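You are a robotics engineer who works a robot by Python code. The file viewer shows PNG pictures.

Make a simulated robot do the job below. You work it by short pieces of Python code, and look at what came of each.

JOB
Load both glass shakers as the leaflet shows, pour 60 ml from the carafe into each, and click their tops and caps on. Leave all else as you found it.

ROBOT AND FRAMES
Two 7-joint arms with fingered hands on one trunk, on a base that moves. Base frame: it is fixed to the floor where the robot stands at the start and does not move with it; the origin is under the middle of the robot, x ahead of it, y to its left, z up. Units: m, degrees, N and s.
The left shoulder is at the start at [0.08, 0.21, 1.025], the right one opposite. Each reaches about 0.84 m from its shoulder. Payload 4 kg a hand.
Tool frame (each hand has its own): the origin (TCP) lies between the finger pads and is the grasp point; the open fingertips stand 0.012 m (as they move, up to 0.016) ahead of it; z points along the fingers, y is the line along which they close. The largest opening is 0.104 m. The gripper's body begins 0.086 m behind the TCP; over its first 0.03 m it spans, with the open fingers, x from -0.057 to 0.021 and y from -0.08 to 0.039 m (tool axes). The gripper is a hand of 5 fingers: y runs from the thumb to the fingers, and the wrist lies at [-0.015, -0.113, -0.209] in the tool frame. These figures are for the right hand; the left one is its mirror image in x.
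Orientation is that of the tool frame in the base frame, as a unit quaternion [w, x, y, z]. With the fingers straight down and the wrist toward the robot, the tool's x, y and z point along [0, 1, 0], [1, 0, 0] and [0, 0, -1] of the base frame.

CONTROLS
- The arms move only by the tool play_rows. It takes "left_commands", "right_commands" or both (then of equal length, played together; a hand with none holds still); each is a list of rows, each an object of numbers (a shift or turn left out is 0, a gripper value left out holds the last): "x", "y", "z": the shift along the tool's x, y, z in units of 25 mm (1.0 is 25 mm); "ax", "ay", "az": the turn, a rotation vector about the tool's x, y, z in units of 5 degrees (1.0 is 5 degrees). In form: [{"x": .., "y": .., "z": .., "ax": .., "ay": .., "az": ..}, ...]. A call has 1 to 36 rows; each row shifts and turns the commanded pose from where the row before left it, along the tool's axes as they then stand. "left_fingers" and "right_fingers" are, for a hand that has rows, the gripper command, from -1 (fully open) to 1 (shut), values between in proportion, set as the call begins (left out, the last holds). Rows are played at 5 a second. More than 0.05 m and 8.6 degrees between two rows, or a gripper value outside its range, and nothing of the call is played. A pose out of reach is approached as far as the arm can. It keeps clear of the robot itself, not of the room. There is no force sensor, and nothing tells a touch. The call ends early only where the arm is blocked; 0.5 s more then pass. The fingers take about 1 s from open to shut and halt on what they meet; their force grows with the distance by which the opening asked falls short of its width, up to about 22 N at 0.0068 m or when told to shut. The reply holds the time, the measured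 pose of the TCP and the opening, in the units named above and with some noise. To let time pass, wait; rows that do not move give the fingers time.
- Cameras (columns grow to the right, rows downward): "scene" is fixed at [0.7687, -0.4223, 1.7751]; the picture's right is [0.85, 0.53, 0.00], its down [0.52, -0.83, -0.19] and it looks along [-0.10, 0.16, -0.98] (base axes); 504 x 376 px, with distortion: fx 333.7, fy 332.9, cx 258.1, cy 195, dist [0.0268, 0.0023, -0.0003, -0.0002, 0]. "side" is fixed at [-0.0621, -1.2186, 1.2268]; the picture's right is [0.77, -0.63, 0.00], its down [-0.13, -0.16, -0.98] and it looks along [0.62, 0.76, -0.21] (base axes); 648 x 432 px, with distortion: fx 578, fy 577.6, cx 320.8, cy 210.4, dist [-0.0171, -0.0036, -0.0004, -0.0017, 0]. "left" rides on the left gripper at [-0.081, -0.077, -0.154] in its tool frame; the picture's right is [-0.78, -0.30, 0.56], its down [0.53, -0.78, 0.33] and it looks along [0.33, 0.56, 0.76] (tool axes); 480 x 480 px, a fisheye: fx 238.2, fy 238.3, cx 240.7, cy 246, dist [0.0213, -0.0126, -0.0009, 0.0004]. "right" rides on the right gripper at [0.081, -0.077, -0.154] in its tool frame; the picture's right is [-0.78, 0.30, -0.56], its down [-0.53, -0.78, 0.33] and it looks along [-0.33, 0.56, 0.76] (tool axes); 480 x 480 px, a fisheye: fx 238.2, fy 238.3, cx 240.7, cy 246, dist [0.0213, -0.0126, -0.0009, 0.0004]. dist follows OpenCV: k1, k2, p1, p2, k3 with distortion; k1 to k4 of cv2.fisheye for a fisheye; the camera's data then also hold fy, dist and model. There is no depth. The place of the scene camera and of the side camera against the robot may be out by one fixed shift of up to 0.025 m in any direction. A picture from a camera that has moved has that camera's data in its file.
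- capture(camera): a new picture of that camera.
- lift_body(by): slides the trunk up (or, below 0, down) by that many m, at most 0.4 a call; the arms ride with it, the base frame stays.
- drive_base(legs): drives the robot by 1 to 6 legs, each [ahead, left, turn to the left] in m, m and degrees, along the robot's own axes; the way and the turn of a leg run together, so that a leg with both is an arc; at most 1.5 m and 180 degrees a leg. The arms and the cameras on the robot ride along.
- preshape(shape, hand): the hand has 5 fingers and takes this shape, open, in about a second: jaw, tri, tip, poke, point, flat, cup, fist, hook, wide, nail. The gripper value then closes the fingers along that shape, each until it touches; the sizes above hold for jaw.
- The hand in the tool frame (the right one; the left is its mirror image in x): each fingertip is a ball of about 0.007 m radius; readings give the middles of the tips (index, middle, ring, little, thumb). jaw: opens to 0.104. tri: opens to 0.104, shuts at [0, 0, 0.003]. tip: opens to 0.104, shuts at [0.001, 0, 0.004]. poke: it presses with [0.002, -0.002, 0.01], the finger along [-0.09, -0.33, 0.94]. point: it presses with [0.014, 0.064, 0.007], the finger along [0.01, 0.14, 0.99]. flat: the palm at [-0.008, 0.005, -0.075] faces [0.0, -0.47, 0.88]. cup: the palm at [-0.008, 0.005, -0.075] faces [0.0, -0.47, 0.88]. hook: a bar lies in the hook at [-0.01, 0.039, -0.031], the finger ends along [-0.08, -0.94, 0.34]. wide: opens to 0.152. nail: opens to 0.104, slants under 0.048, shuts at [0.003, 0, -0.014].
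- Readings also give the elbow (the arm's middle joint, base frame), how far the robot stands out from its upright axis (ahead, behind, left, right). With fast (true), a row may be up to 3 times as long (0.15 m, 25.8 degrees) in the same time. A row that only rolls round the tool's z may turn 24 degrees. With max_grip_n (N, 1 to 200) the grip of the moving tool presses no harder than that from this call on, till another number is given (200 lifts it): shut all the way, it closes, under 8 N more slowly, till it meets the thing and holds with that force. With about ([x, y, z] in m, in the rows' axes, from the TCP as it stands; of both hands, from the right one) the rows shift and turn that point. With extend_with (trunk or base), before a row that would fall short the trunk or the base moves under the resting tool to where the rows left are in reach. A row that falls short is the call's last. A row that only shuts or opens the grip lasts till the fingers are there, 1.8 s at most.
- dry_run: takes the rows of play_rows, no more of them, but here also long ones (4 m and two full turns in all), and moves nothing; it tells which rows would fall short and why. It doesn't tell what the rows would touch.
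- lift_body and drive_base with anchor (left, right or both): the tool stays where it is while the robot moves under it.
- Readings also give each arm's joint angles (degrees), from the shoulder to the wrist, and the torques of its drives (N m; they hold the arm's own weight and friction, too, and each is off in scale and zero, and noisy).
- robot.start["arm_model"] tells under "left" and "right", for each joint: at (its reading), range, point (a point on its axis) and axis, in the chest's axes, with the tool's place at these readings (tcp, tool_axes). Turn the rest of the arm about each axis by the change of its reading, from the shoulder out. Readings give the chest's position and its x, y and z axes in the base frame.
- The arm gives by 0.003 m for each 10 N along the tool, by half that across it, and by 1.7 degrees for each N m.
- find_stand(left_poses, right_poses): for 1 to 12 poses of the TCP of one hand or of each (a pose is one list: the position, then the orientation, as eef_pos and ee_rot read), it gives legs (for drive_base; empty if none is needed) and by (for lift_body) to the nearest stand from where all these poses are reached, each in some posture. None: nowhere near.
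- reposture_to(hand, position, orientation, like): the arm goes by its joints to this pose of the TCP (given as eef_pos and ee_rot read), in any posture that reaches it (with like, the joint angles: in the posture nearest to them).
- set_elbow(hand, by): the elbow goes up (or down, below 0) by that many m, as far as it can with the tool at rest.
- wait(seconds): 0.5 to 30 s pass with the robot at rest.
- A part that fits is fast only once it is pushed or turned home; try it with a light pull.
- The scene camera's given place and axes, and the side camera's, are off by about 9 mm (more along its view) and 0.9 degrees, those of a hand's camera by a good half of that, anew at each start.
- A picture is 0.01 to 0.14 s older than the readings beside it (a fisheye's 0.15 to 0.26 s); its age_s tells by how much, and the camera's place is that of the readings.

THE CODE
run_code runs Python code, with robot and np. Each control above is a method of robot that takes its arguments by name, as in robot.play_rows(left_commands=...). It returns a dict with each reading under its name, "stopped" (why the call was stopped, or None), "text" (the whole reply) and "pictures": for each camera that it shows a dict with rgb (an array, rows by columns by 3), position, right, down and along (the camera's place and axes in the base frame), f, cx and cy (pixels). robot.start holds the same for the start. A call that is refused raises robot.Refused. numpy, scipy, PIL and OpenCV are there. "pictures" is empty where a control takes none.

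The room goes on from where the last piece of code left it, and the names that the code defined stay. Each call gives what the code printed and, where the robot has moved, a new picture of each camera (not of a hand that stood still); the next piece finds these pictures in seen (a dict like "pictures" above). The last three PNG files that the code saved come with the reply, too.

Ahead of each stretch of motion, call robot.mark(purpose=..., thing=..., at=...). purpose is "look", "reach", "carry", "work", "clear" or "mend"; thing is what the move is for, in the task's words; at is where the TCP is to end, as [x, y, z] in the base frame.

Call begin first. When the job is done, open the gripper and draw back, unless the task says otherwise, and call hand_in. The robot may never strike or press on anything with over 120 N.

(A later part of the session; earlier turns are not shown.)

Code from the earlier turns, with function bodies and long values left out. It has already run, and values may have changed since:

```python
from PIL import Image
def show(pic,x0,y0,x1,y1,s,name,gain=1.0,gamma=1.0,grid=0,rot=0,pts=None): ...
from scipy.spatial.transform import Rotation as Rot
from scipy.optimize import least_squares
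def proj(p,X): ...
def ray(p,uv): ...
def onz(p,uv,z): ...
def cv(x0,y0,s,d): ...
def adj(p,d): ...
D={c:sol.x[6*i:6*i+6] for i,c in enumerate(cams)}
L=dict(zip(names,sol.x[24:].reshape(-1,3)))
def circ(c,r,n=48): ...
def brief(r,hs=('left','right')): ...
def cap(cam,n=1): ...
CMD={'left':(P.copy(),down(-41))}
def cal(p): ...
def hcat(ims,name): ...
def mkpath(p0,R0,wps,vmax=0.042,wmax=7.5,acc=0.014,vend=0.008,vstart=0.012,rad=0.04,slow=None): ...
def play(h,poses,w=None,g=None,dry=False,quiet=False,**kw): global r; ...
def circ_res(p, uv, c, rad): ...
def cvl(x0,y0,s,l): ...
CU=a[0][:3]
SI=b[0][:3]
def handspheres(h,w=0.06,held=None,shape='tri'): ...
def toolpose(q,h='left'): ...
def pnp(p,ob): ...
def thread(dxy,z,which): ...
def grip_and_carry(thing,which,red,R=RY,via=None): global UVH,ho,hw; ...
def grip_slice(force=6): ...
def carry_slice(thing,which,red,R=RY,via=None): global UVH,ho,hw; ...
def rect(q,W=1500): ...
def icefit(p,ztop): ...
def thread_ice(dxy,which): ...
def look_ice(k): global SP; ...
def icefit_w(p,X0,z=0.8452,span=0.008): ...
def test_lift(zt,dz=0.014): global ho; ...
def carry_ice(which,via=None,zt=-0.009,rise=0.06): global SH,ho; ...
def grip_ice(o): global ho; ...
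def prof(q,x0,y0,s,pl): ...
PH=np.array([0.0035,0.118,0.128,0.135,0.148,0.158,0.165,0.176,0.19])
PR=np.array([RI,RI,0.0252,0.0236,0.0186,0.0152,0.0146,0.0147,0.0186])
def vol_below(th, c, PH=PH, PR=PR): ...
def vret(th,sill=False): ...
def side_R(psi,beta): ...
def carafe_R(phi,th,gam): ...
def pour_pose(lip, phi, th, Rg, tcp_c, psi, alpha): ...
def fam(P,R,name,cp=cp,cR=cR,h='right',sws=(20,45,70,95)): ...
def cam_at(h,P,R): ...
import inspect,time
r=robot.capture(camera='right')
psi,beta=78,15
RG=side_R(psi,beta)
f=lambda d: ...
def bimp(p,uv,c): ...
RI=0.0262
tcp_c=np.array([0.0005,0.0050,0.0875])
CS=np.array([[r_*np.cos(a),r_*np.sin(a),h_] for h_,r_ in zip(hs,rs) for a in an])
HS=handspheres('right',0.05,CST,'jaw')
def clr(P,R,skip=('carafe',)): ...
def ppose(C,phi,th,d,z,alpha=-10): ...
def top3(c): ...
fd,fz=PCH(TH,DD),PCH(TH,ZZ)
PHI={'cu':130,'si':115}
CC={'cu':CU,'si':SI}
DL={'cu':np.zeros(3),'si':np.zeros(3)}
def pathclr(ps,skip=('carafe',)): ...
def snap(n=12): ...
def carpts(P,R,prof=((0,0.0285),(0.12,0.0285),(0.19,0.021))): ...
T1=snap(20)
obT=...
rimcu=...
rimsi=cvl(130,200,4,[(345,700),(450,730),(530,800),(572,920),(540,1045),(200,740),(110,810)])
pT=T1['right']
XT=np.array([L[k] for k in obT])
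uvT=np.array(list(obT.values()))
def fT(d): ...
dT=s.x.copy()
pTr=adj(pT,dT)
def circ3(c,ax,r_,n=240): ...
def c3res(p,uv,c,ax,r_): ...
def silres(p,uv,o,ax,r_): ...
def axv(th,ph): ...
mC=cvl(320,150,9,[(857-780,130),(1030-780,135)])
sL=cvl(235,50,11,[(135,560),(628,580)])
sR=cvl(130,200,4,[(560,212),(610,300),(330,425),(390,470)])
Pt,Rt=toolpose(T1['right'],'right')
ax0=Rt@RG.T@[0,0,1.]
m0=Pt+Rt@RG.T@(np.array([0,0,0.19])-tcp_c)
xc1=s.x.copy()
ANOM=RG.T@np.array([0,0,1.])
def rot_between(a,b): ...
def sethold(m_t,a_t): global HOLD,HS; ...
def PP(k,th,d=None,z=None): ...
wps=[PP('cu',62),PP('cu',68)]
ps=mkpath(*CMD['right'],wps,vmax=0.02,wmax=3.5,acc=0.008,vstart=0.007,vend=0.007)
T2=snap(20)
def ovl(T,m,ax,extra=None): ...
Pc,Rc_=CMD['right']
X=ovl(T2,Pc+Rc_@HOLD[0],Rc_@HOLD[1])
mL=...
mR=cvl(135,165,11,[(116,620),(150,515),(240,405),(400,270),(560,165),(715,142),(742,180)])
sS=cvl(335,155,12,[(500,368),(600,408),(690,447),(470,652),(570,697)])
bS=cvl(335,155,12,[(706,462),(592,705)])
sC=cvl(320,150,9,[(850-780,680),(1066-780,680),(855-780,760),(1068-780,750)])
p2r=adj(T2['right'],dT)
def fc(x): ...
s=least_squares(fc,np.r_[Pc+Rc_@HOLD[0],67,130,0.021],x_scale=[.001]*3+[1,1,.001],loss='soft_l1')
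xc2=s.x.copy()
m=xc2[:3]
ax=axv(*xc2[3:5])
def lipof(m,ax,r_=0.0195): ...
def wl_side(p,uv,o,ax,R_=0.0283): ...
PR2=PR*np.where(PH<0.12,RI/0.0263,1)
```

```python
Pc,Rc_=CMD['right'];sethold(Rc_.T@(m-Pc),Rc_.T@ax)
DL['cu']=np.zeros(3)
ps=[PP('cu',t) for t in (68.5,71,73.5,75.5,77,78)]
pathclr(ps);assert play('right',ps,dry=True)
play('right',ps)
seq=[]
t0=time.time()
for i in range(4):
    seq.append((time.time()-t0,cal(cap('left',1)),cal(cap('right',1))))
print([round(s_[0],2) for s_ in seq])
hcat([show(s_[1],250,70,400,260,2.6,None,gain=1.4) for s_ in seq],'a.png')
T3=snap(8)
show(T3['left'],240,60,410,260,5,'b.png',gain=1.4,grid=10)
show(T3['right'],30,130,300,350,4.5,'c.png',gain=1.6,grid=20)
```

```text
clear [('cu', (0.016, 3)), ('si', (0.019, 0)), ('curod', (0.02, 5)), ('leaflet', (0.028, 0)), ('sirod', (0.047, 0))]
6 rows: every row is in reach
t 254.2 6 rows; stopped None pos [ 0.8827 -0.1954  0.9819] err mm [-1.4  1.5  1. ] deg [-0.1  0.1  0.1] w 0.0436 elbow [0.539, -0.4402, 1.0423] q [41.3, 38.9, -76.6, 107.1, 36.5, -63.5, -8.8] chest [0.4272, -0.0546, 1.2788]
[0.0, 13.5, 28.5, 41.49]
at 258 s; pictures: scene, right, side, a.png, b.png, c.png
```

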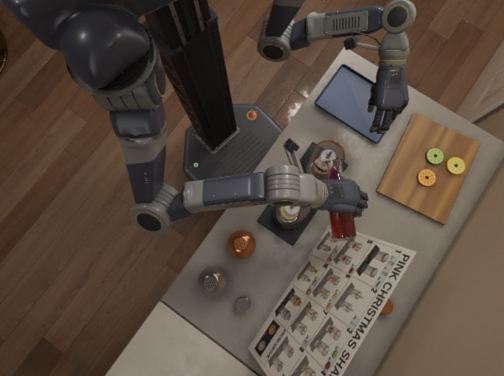

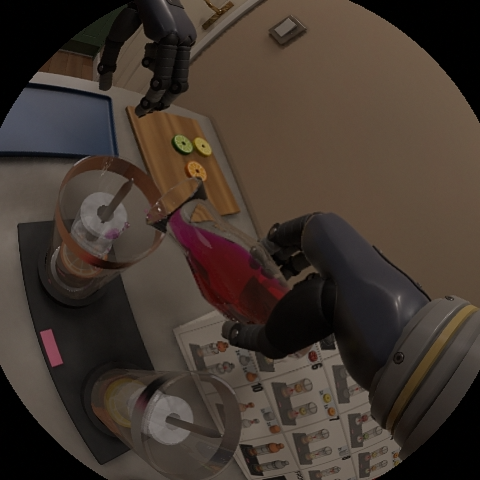

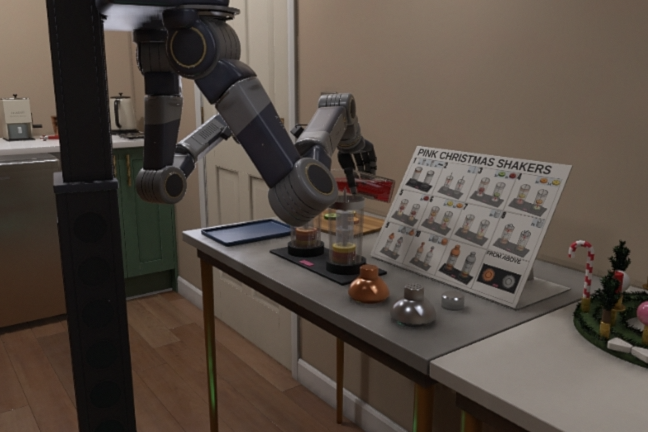

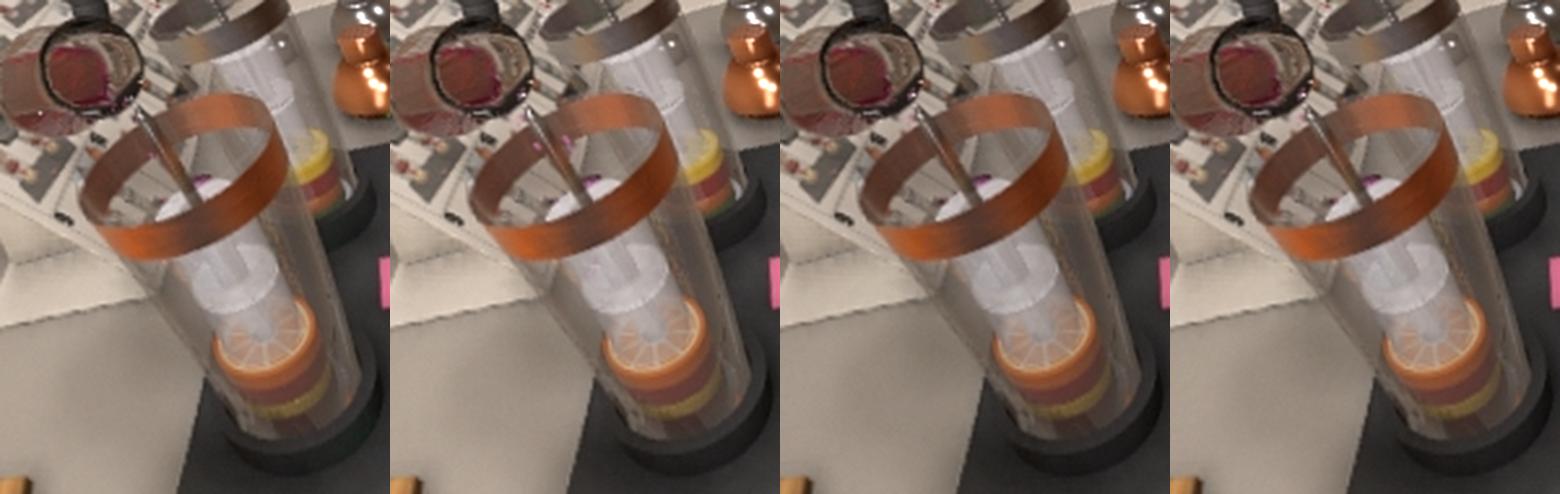

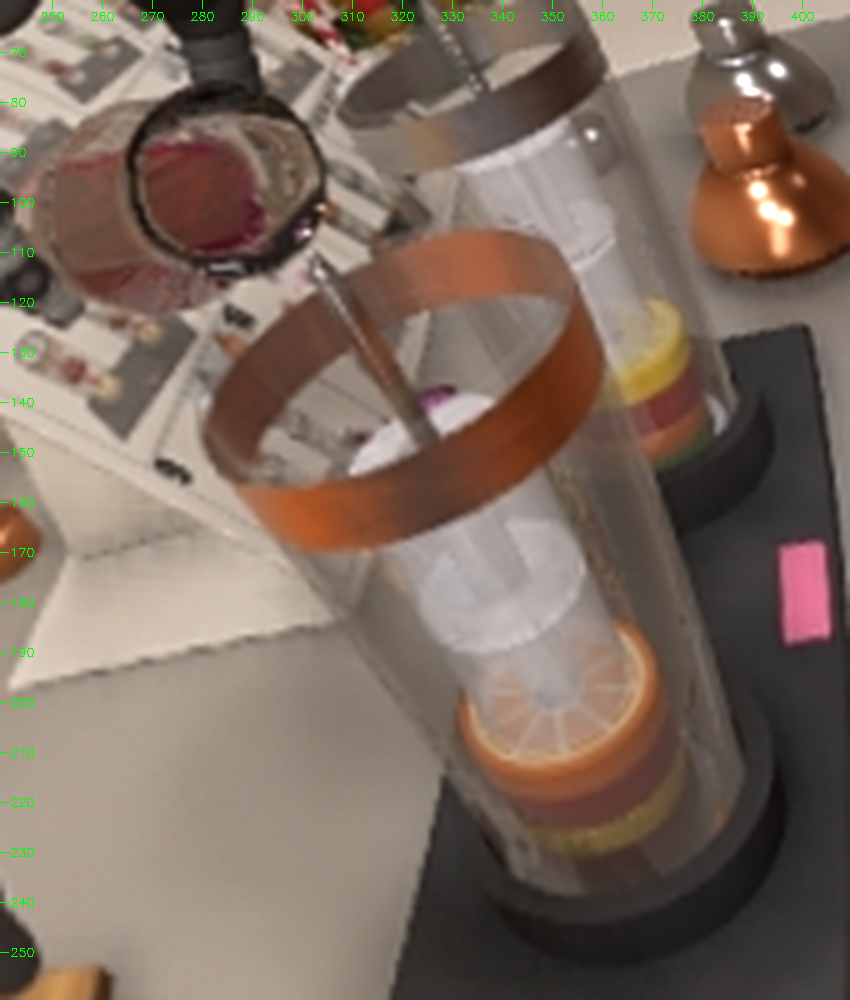

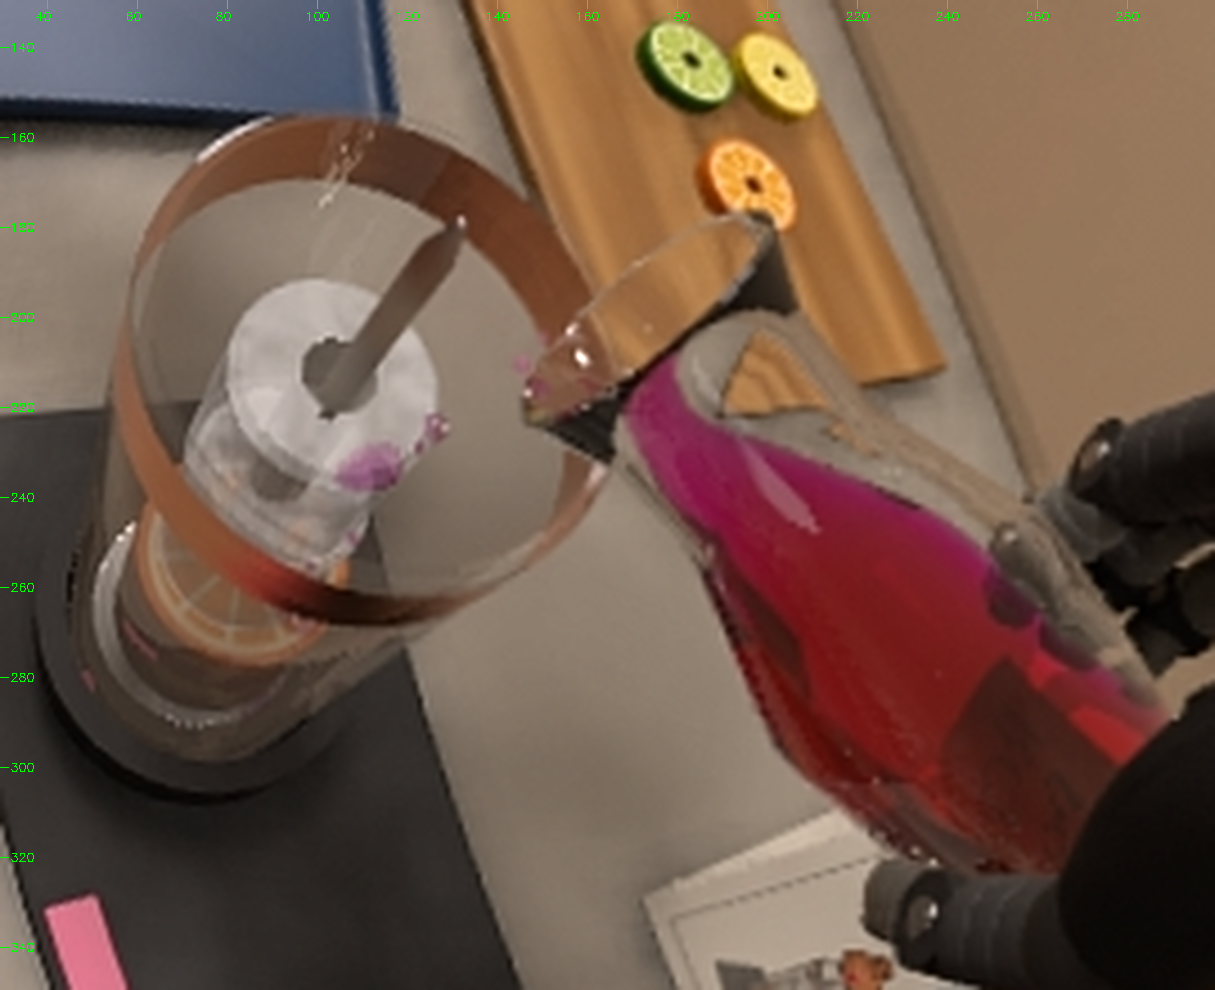

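```python
T4={c:cal(cap(c,3)) for c in ('right','left','side')}
pr_=adj(T4['right'],dT)
print(onz(adj(T3['right'],dT),(111.5,233),0.94)-CU)
hcat([show(T['right'],30,185,170,315,5.5,None,gain=1.8,grid=20) for T in (T3,T4)],'a.png')
hcat([show(T['left'],300,120,400,260,7,None,gain=1.6,grid=20) for T in (T2,T4)],'b.png')
show(T4['side'],280,160,400,265,9,'c.png',gain=1.5,grid=10)
```

```text
[ 0.0047 -0.0089 -0.0284]
at 258 s; pictures: a.png, b.png, c.png
```

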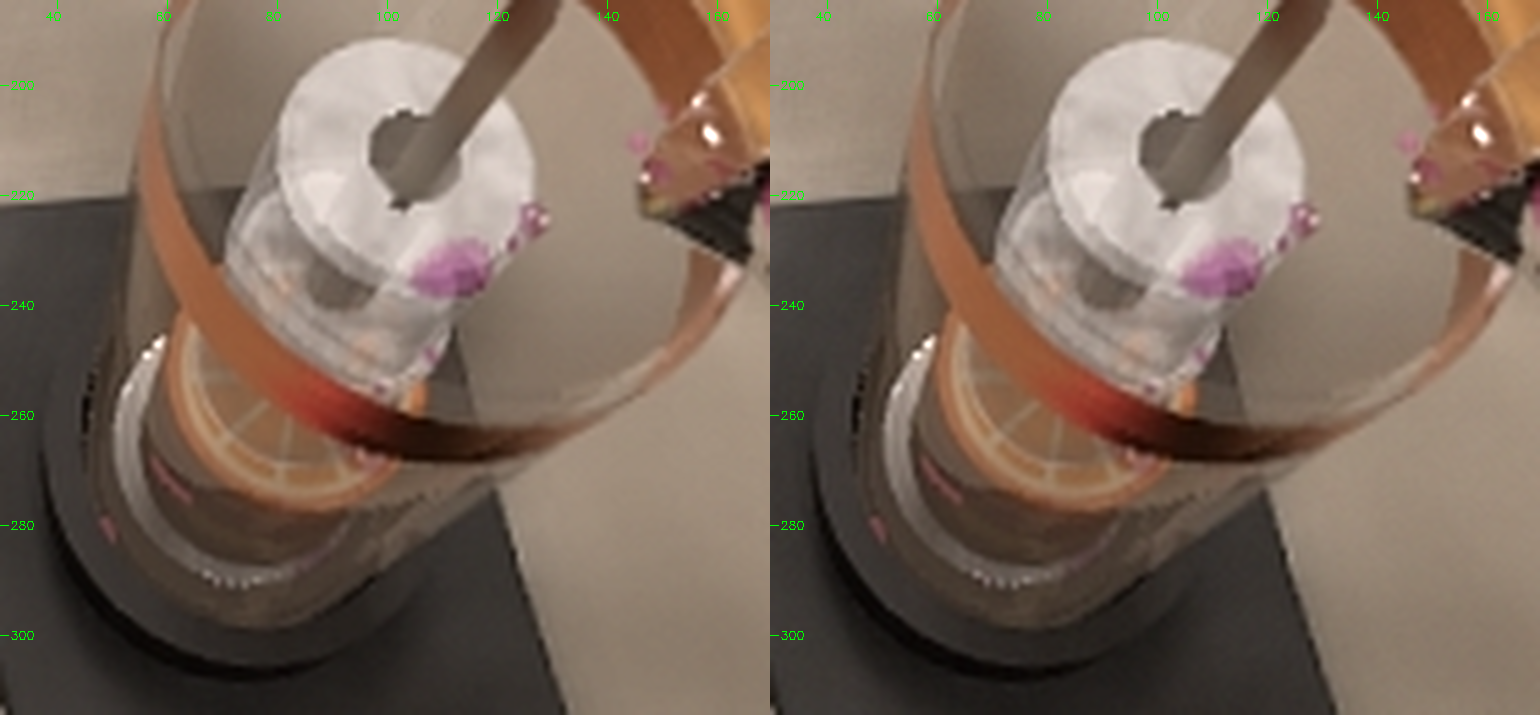

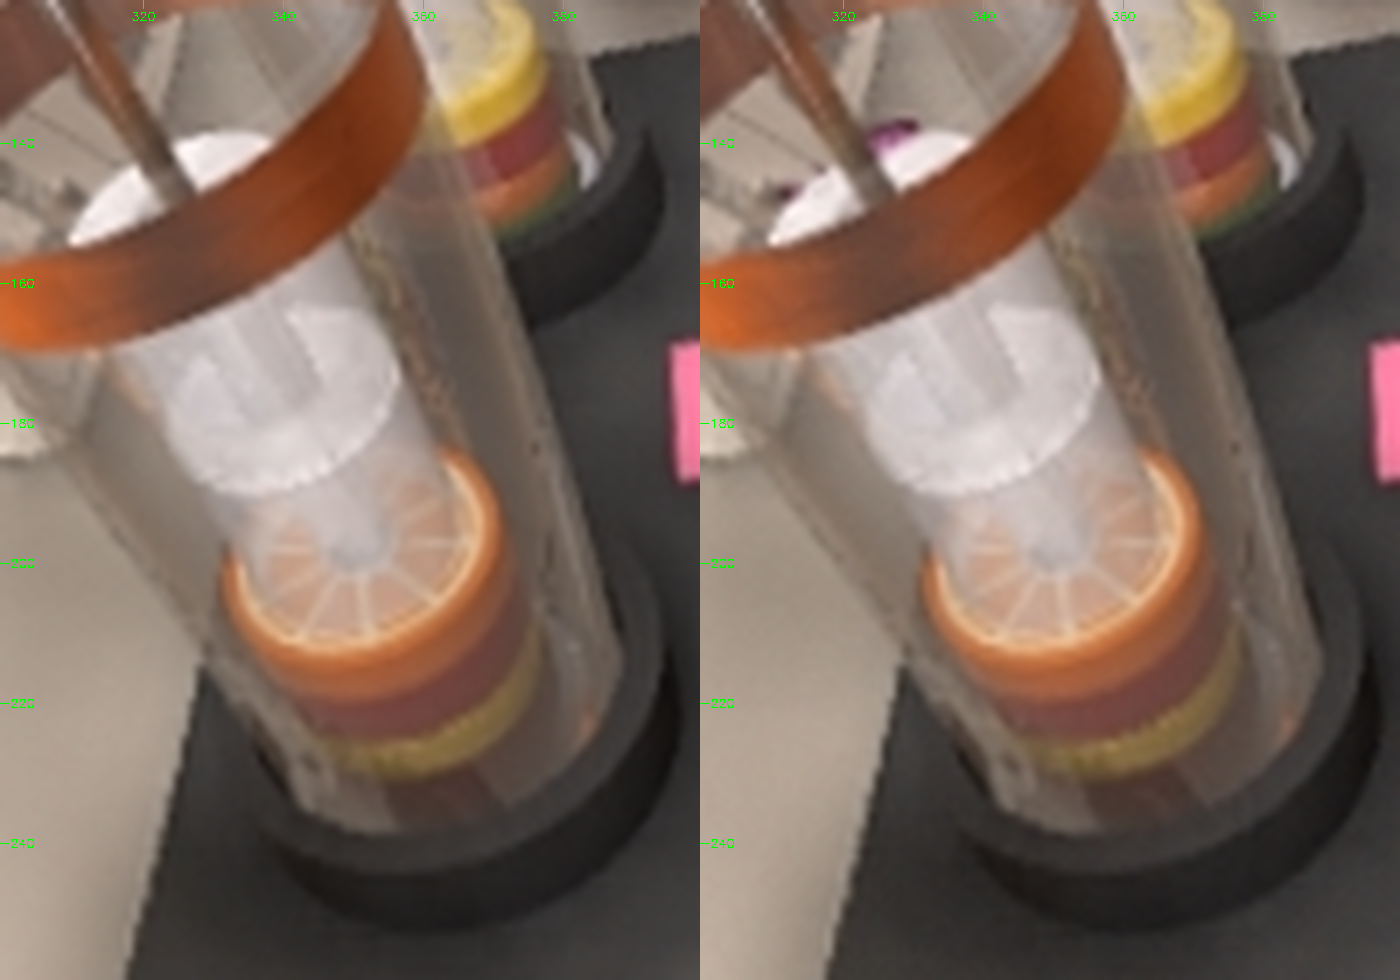

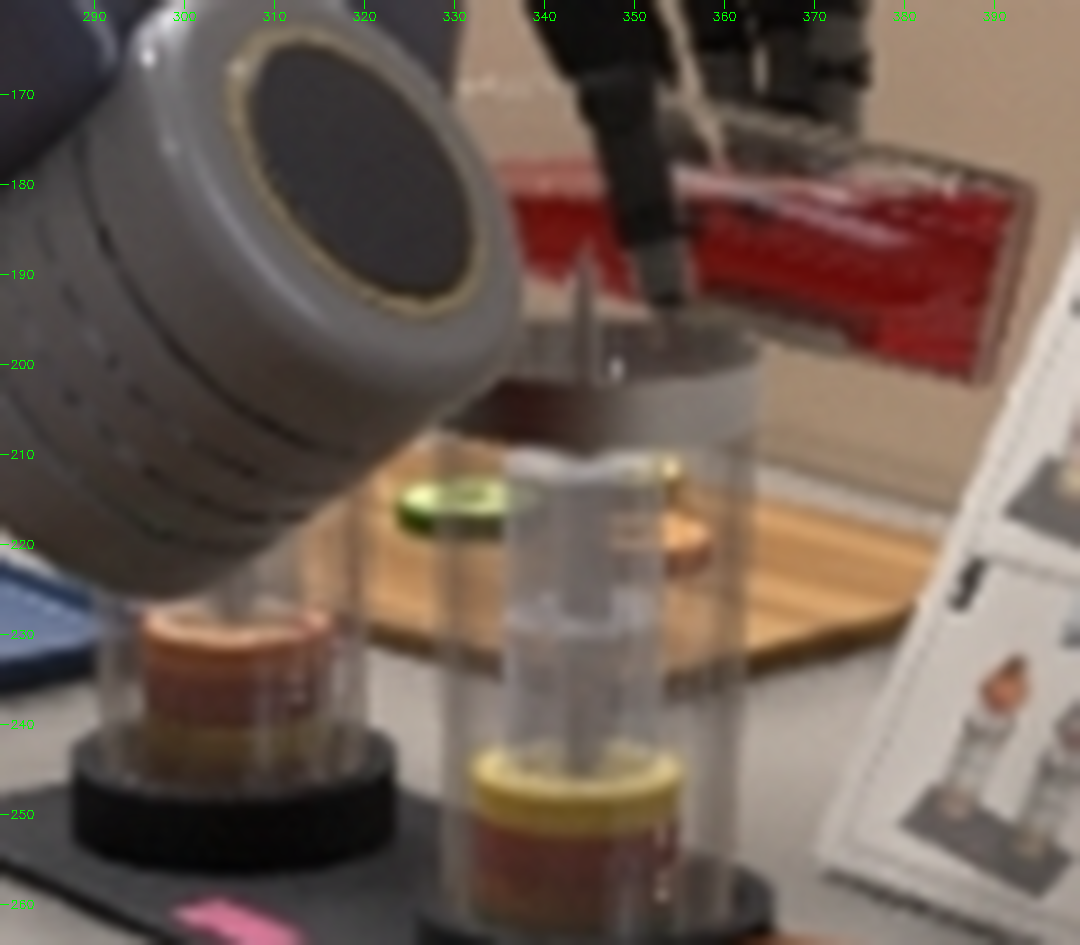

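```python
Pc,Rc_=CMD['right'];X=ovl(T3,Pc+Rc_@HOLD[0],Rc_@HOLD[1],circ(CU,0.0413))
show(T3['right'],135,165,225,250,11,'a.png',gain=1.6,grid=10,pts=proj(adj(T3['right'],dT),X))
show(T3['left'],240,65,320,135,12,'b.png',gain=1.4,grid=10,pts=proj(T3['left'],X))
hcat([show(T3['side'],330,160,400,210,14,None,gain=1.5,grid=10,pts=proj(T3['side'],X)),show(T3['scene'],320,150,365,245,9,None,gain=1.4,grid=10,pts=proj(T3['scene'],X))],'c.png')
```

```text
at 258 s; pictures: a.png, b.png, c.png
```

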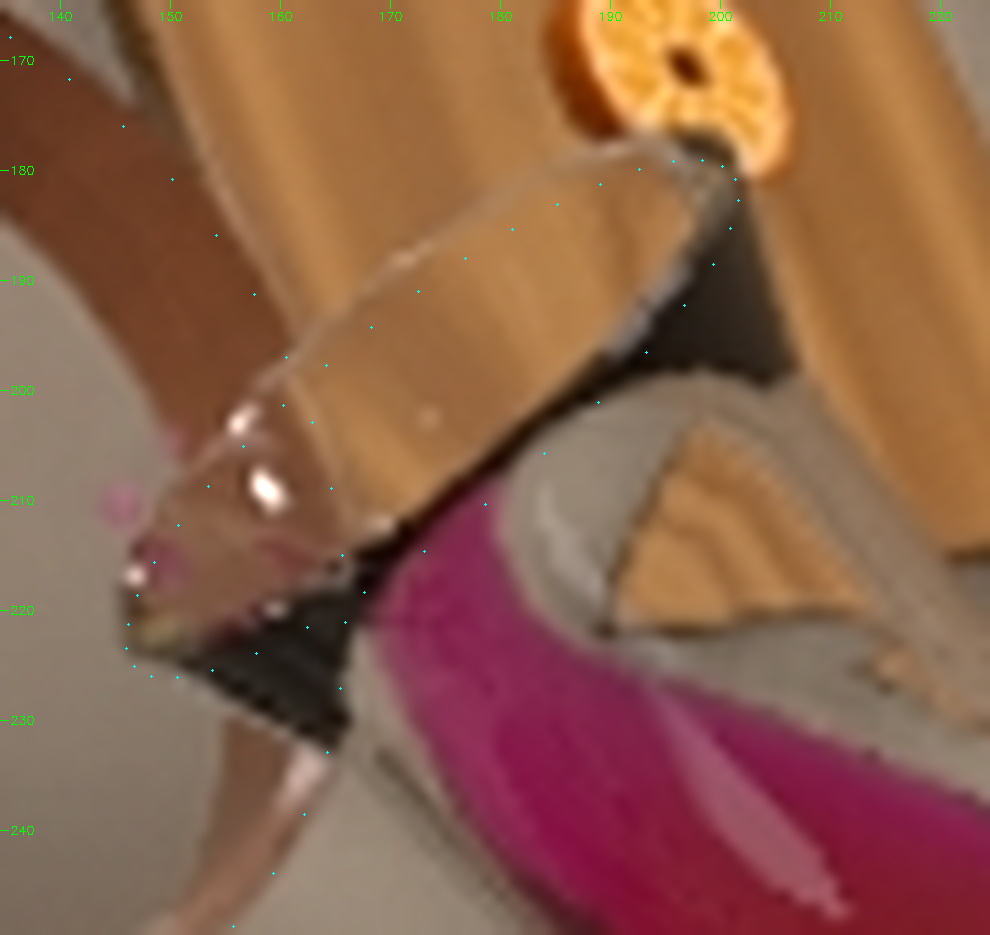

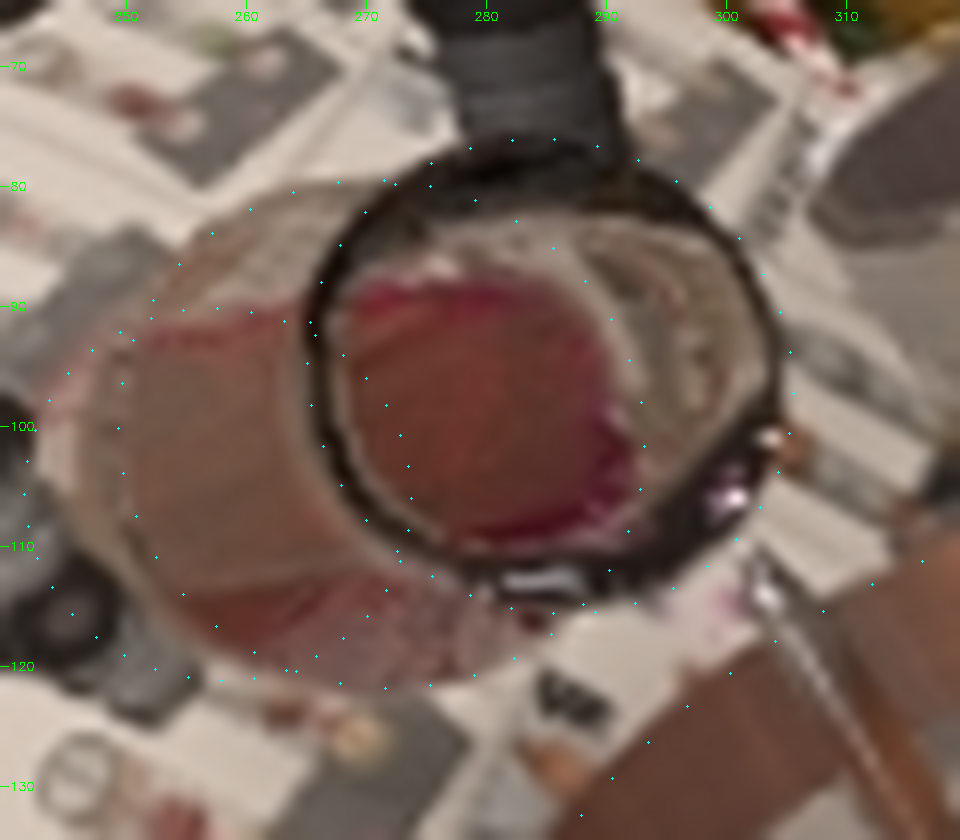

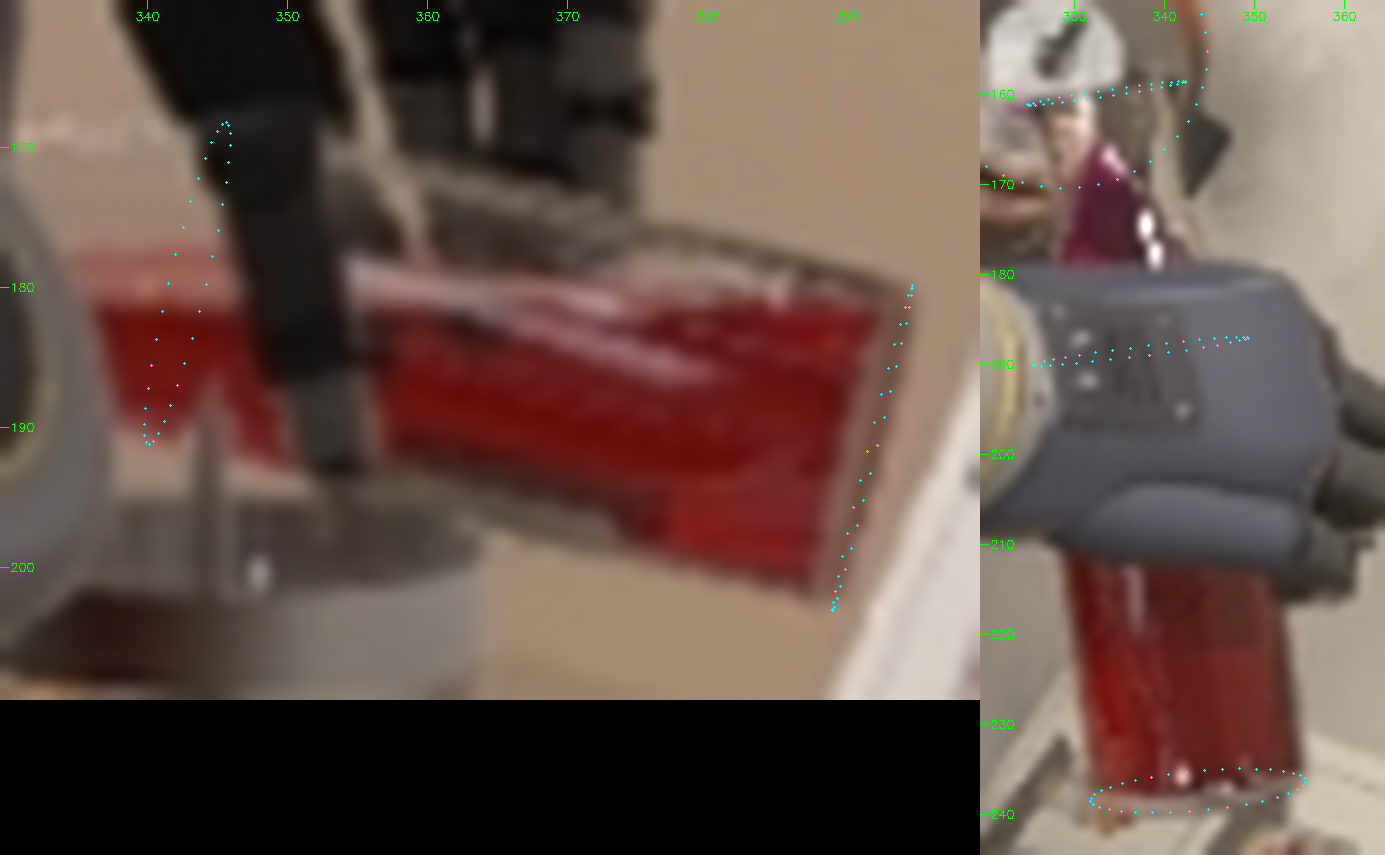

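```python
ps=[PP('cu',t,d=d_) for t,d_ in ((79,0.022),(80,0.0235),(81,0.0245))]
pathclr(ps)
play('right',ps)
T5a={c:cal({**r['pictures'][c],'cam':c}) for c in r['pictures']};print(list(T5a))
T5={c:cal(cap(c,1)) for c in ('left','right')}
T6={c:cal(cap(c,4)) for c in ('side','left','right')}
hcat([show(T['right'],10,150,200,330,4,None,gain=1.8,grid=20) for T in (T5,T6)],'a.png')
hcat([show(T['left'],260,70,400,260,5.5,None,gain=1.6,grid=20) for T in (T5,T6)],'b.png')
show(T6['side'],280,160,400,265,9,'c.png',gain=1.5,grid=10)
```

```text
clear [('cu', (0.016, 0)), ('curod', (0.021, 0)), ('si', (0.025, 0)), ('leaflet', (0.036, 0)), ('sirod', (0.05, 0))]
t 258.9 3 rows; stopped None pos [ 0.8864 -0.1972  0.9864] err mm [-0.   2.5  0.3] deg [0.2 0.  0.1] w 0.0436 elbow [0.5365, -0.4432, 1.0459] q [41.2, 39.1, -77.0, 108.0, 33.9, -63.5, -8.7] chest [0.4271, -0.0547, 1.2788]
[]
at 266 s; pictures: scene, right, side, a.png, b.png, c.png
```

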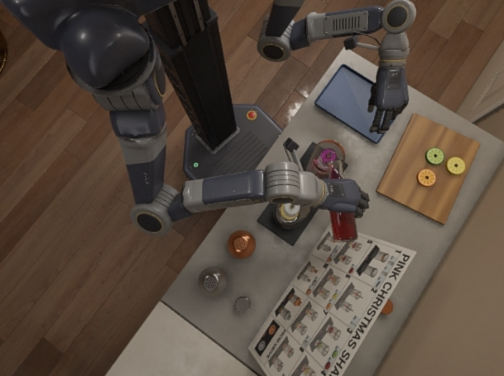

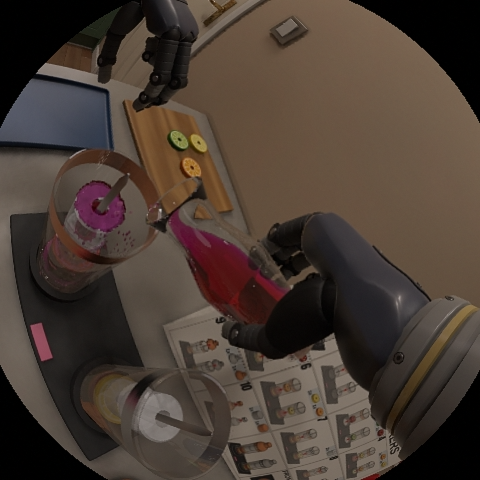

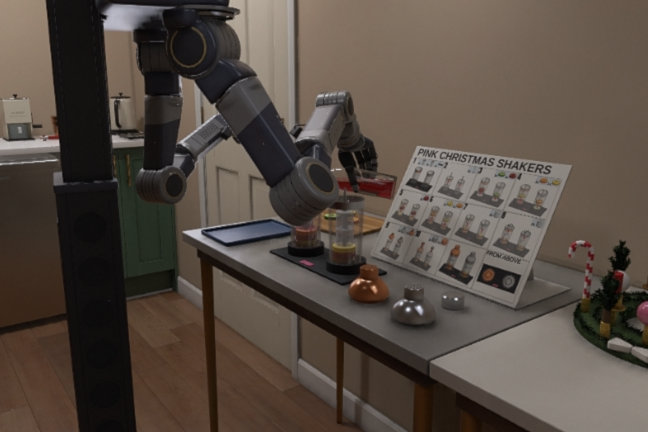

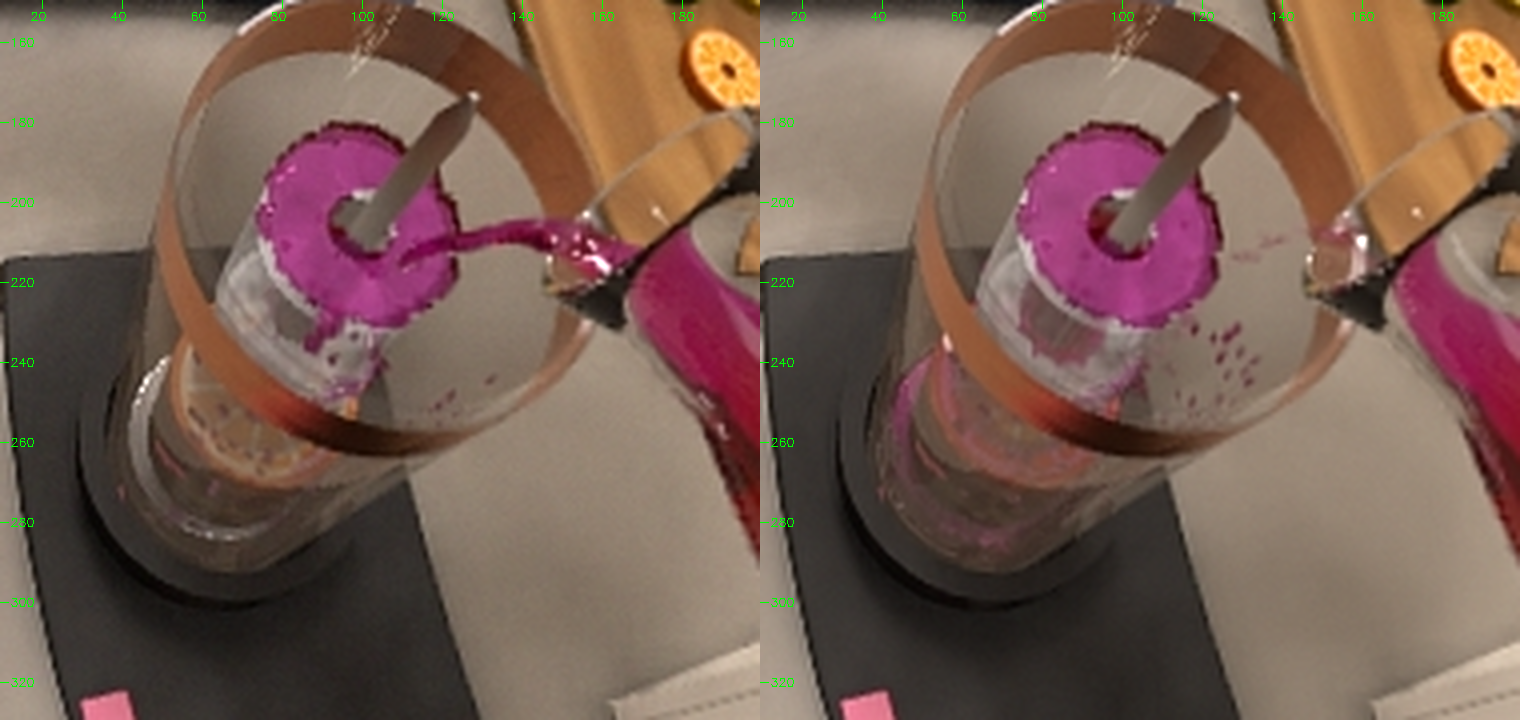

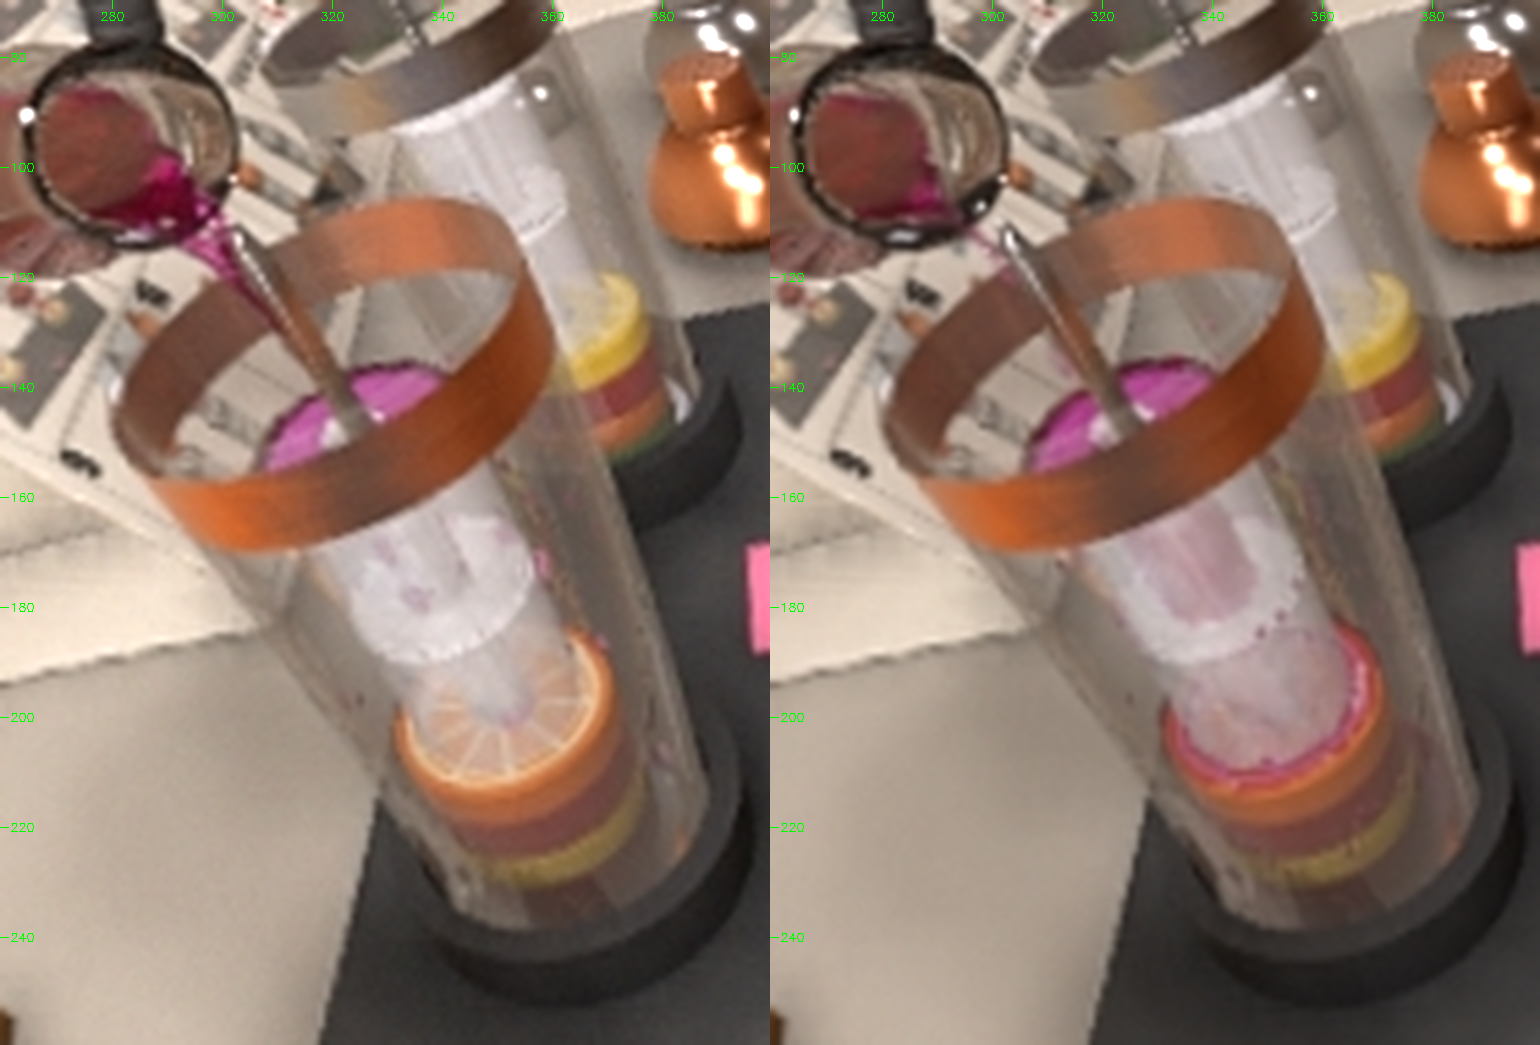

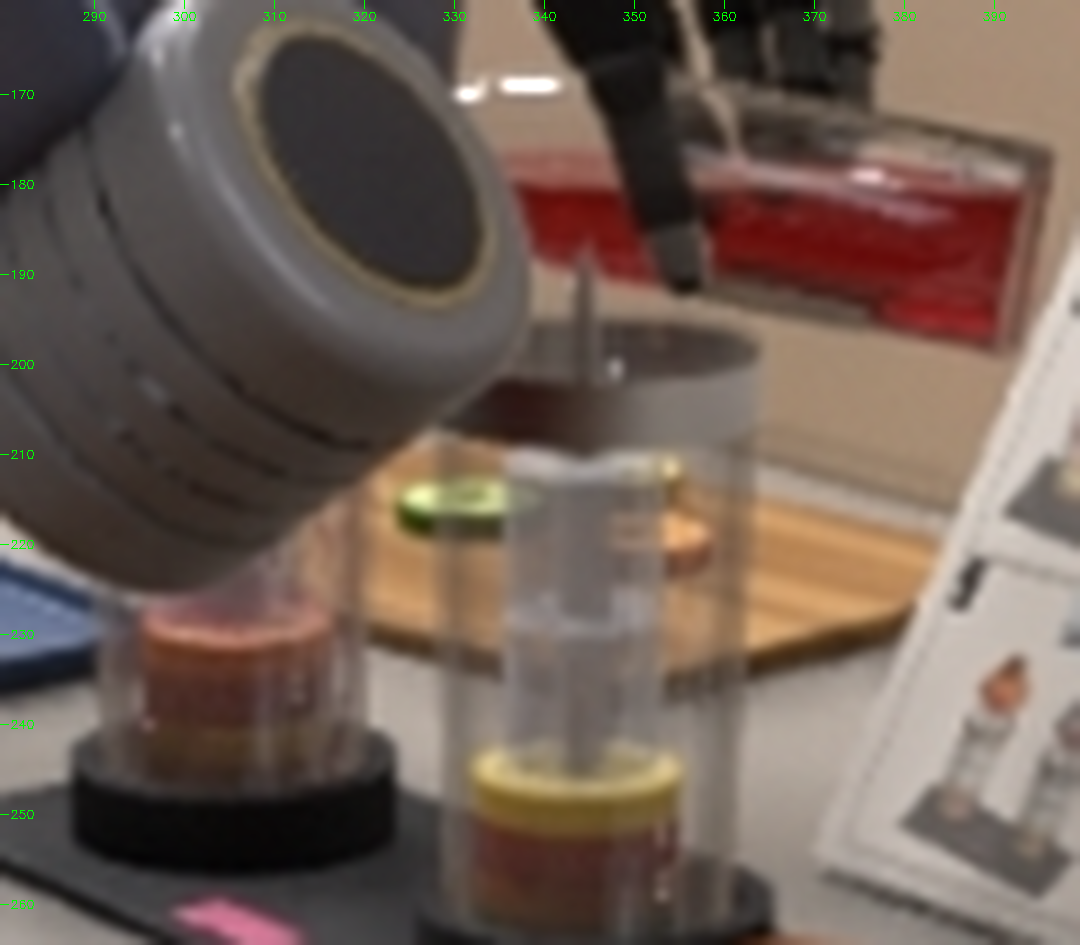

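```python
T7={c:cal(cap(c,4)) for c in ('side','left','right','scene')}
p7=adj(T7['right'],dT)
print('if on table',onz(p7,[(128,240),(122,232),(132,243)],0.803))
Pc,Rc_=CMD['right'];X=ovl(T7,Pc+Rc_@HOLD[0],Rc_@HOLD[1])
hcat([show(T['right'],15,165,165,315,5,None,gain=2.0,grid=20) for T in (T3,T7)],'a.png')
Xt=onz(p7,[(128,240),(122,232),(132,243)],0.803)
hcat([show(T7['left'],260,110,400,260,5.5,None,gain=1.7,grid=20,pts=proj(T7['left'],Xt)),show(T7['scene'],295,130,365,210,10.3,None,gain=1.4,grid=10,pts=proj(T7['scene'],Xt))],'b.png')
ims=[show(T['side'],330,165,405,208,16,None,gain=1.5,grid=5) for T in (T3,T7)]
o=Image.new('RGB',(ims[0].width,ims[0].height*2));o.paste(ims[0],(0,0));o.paste(ims[1],(0,ims[0].height));o.save('c.png')
```

```text
if on table [[ 0.9063 -0.082   0.803 ]
 [ 0.9001 -0.0687  0.803 ]
 [ 0.9116 -0.0875  0.803 ]]
at 277 s; pictures: a.png, b.png, c.png
```

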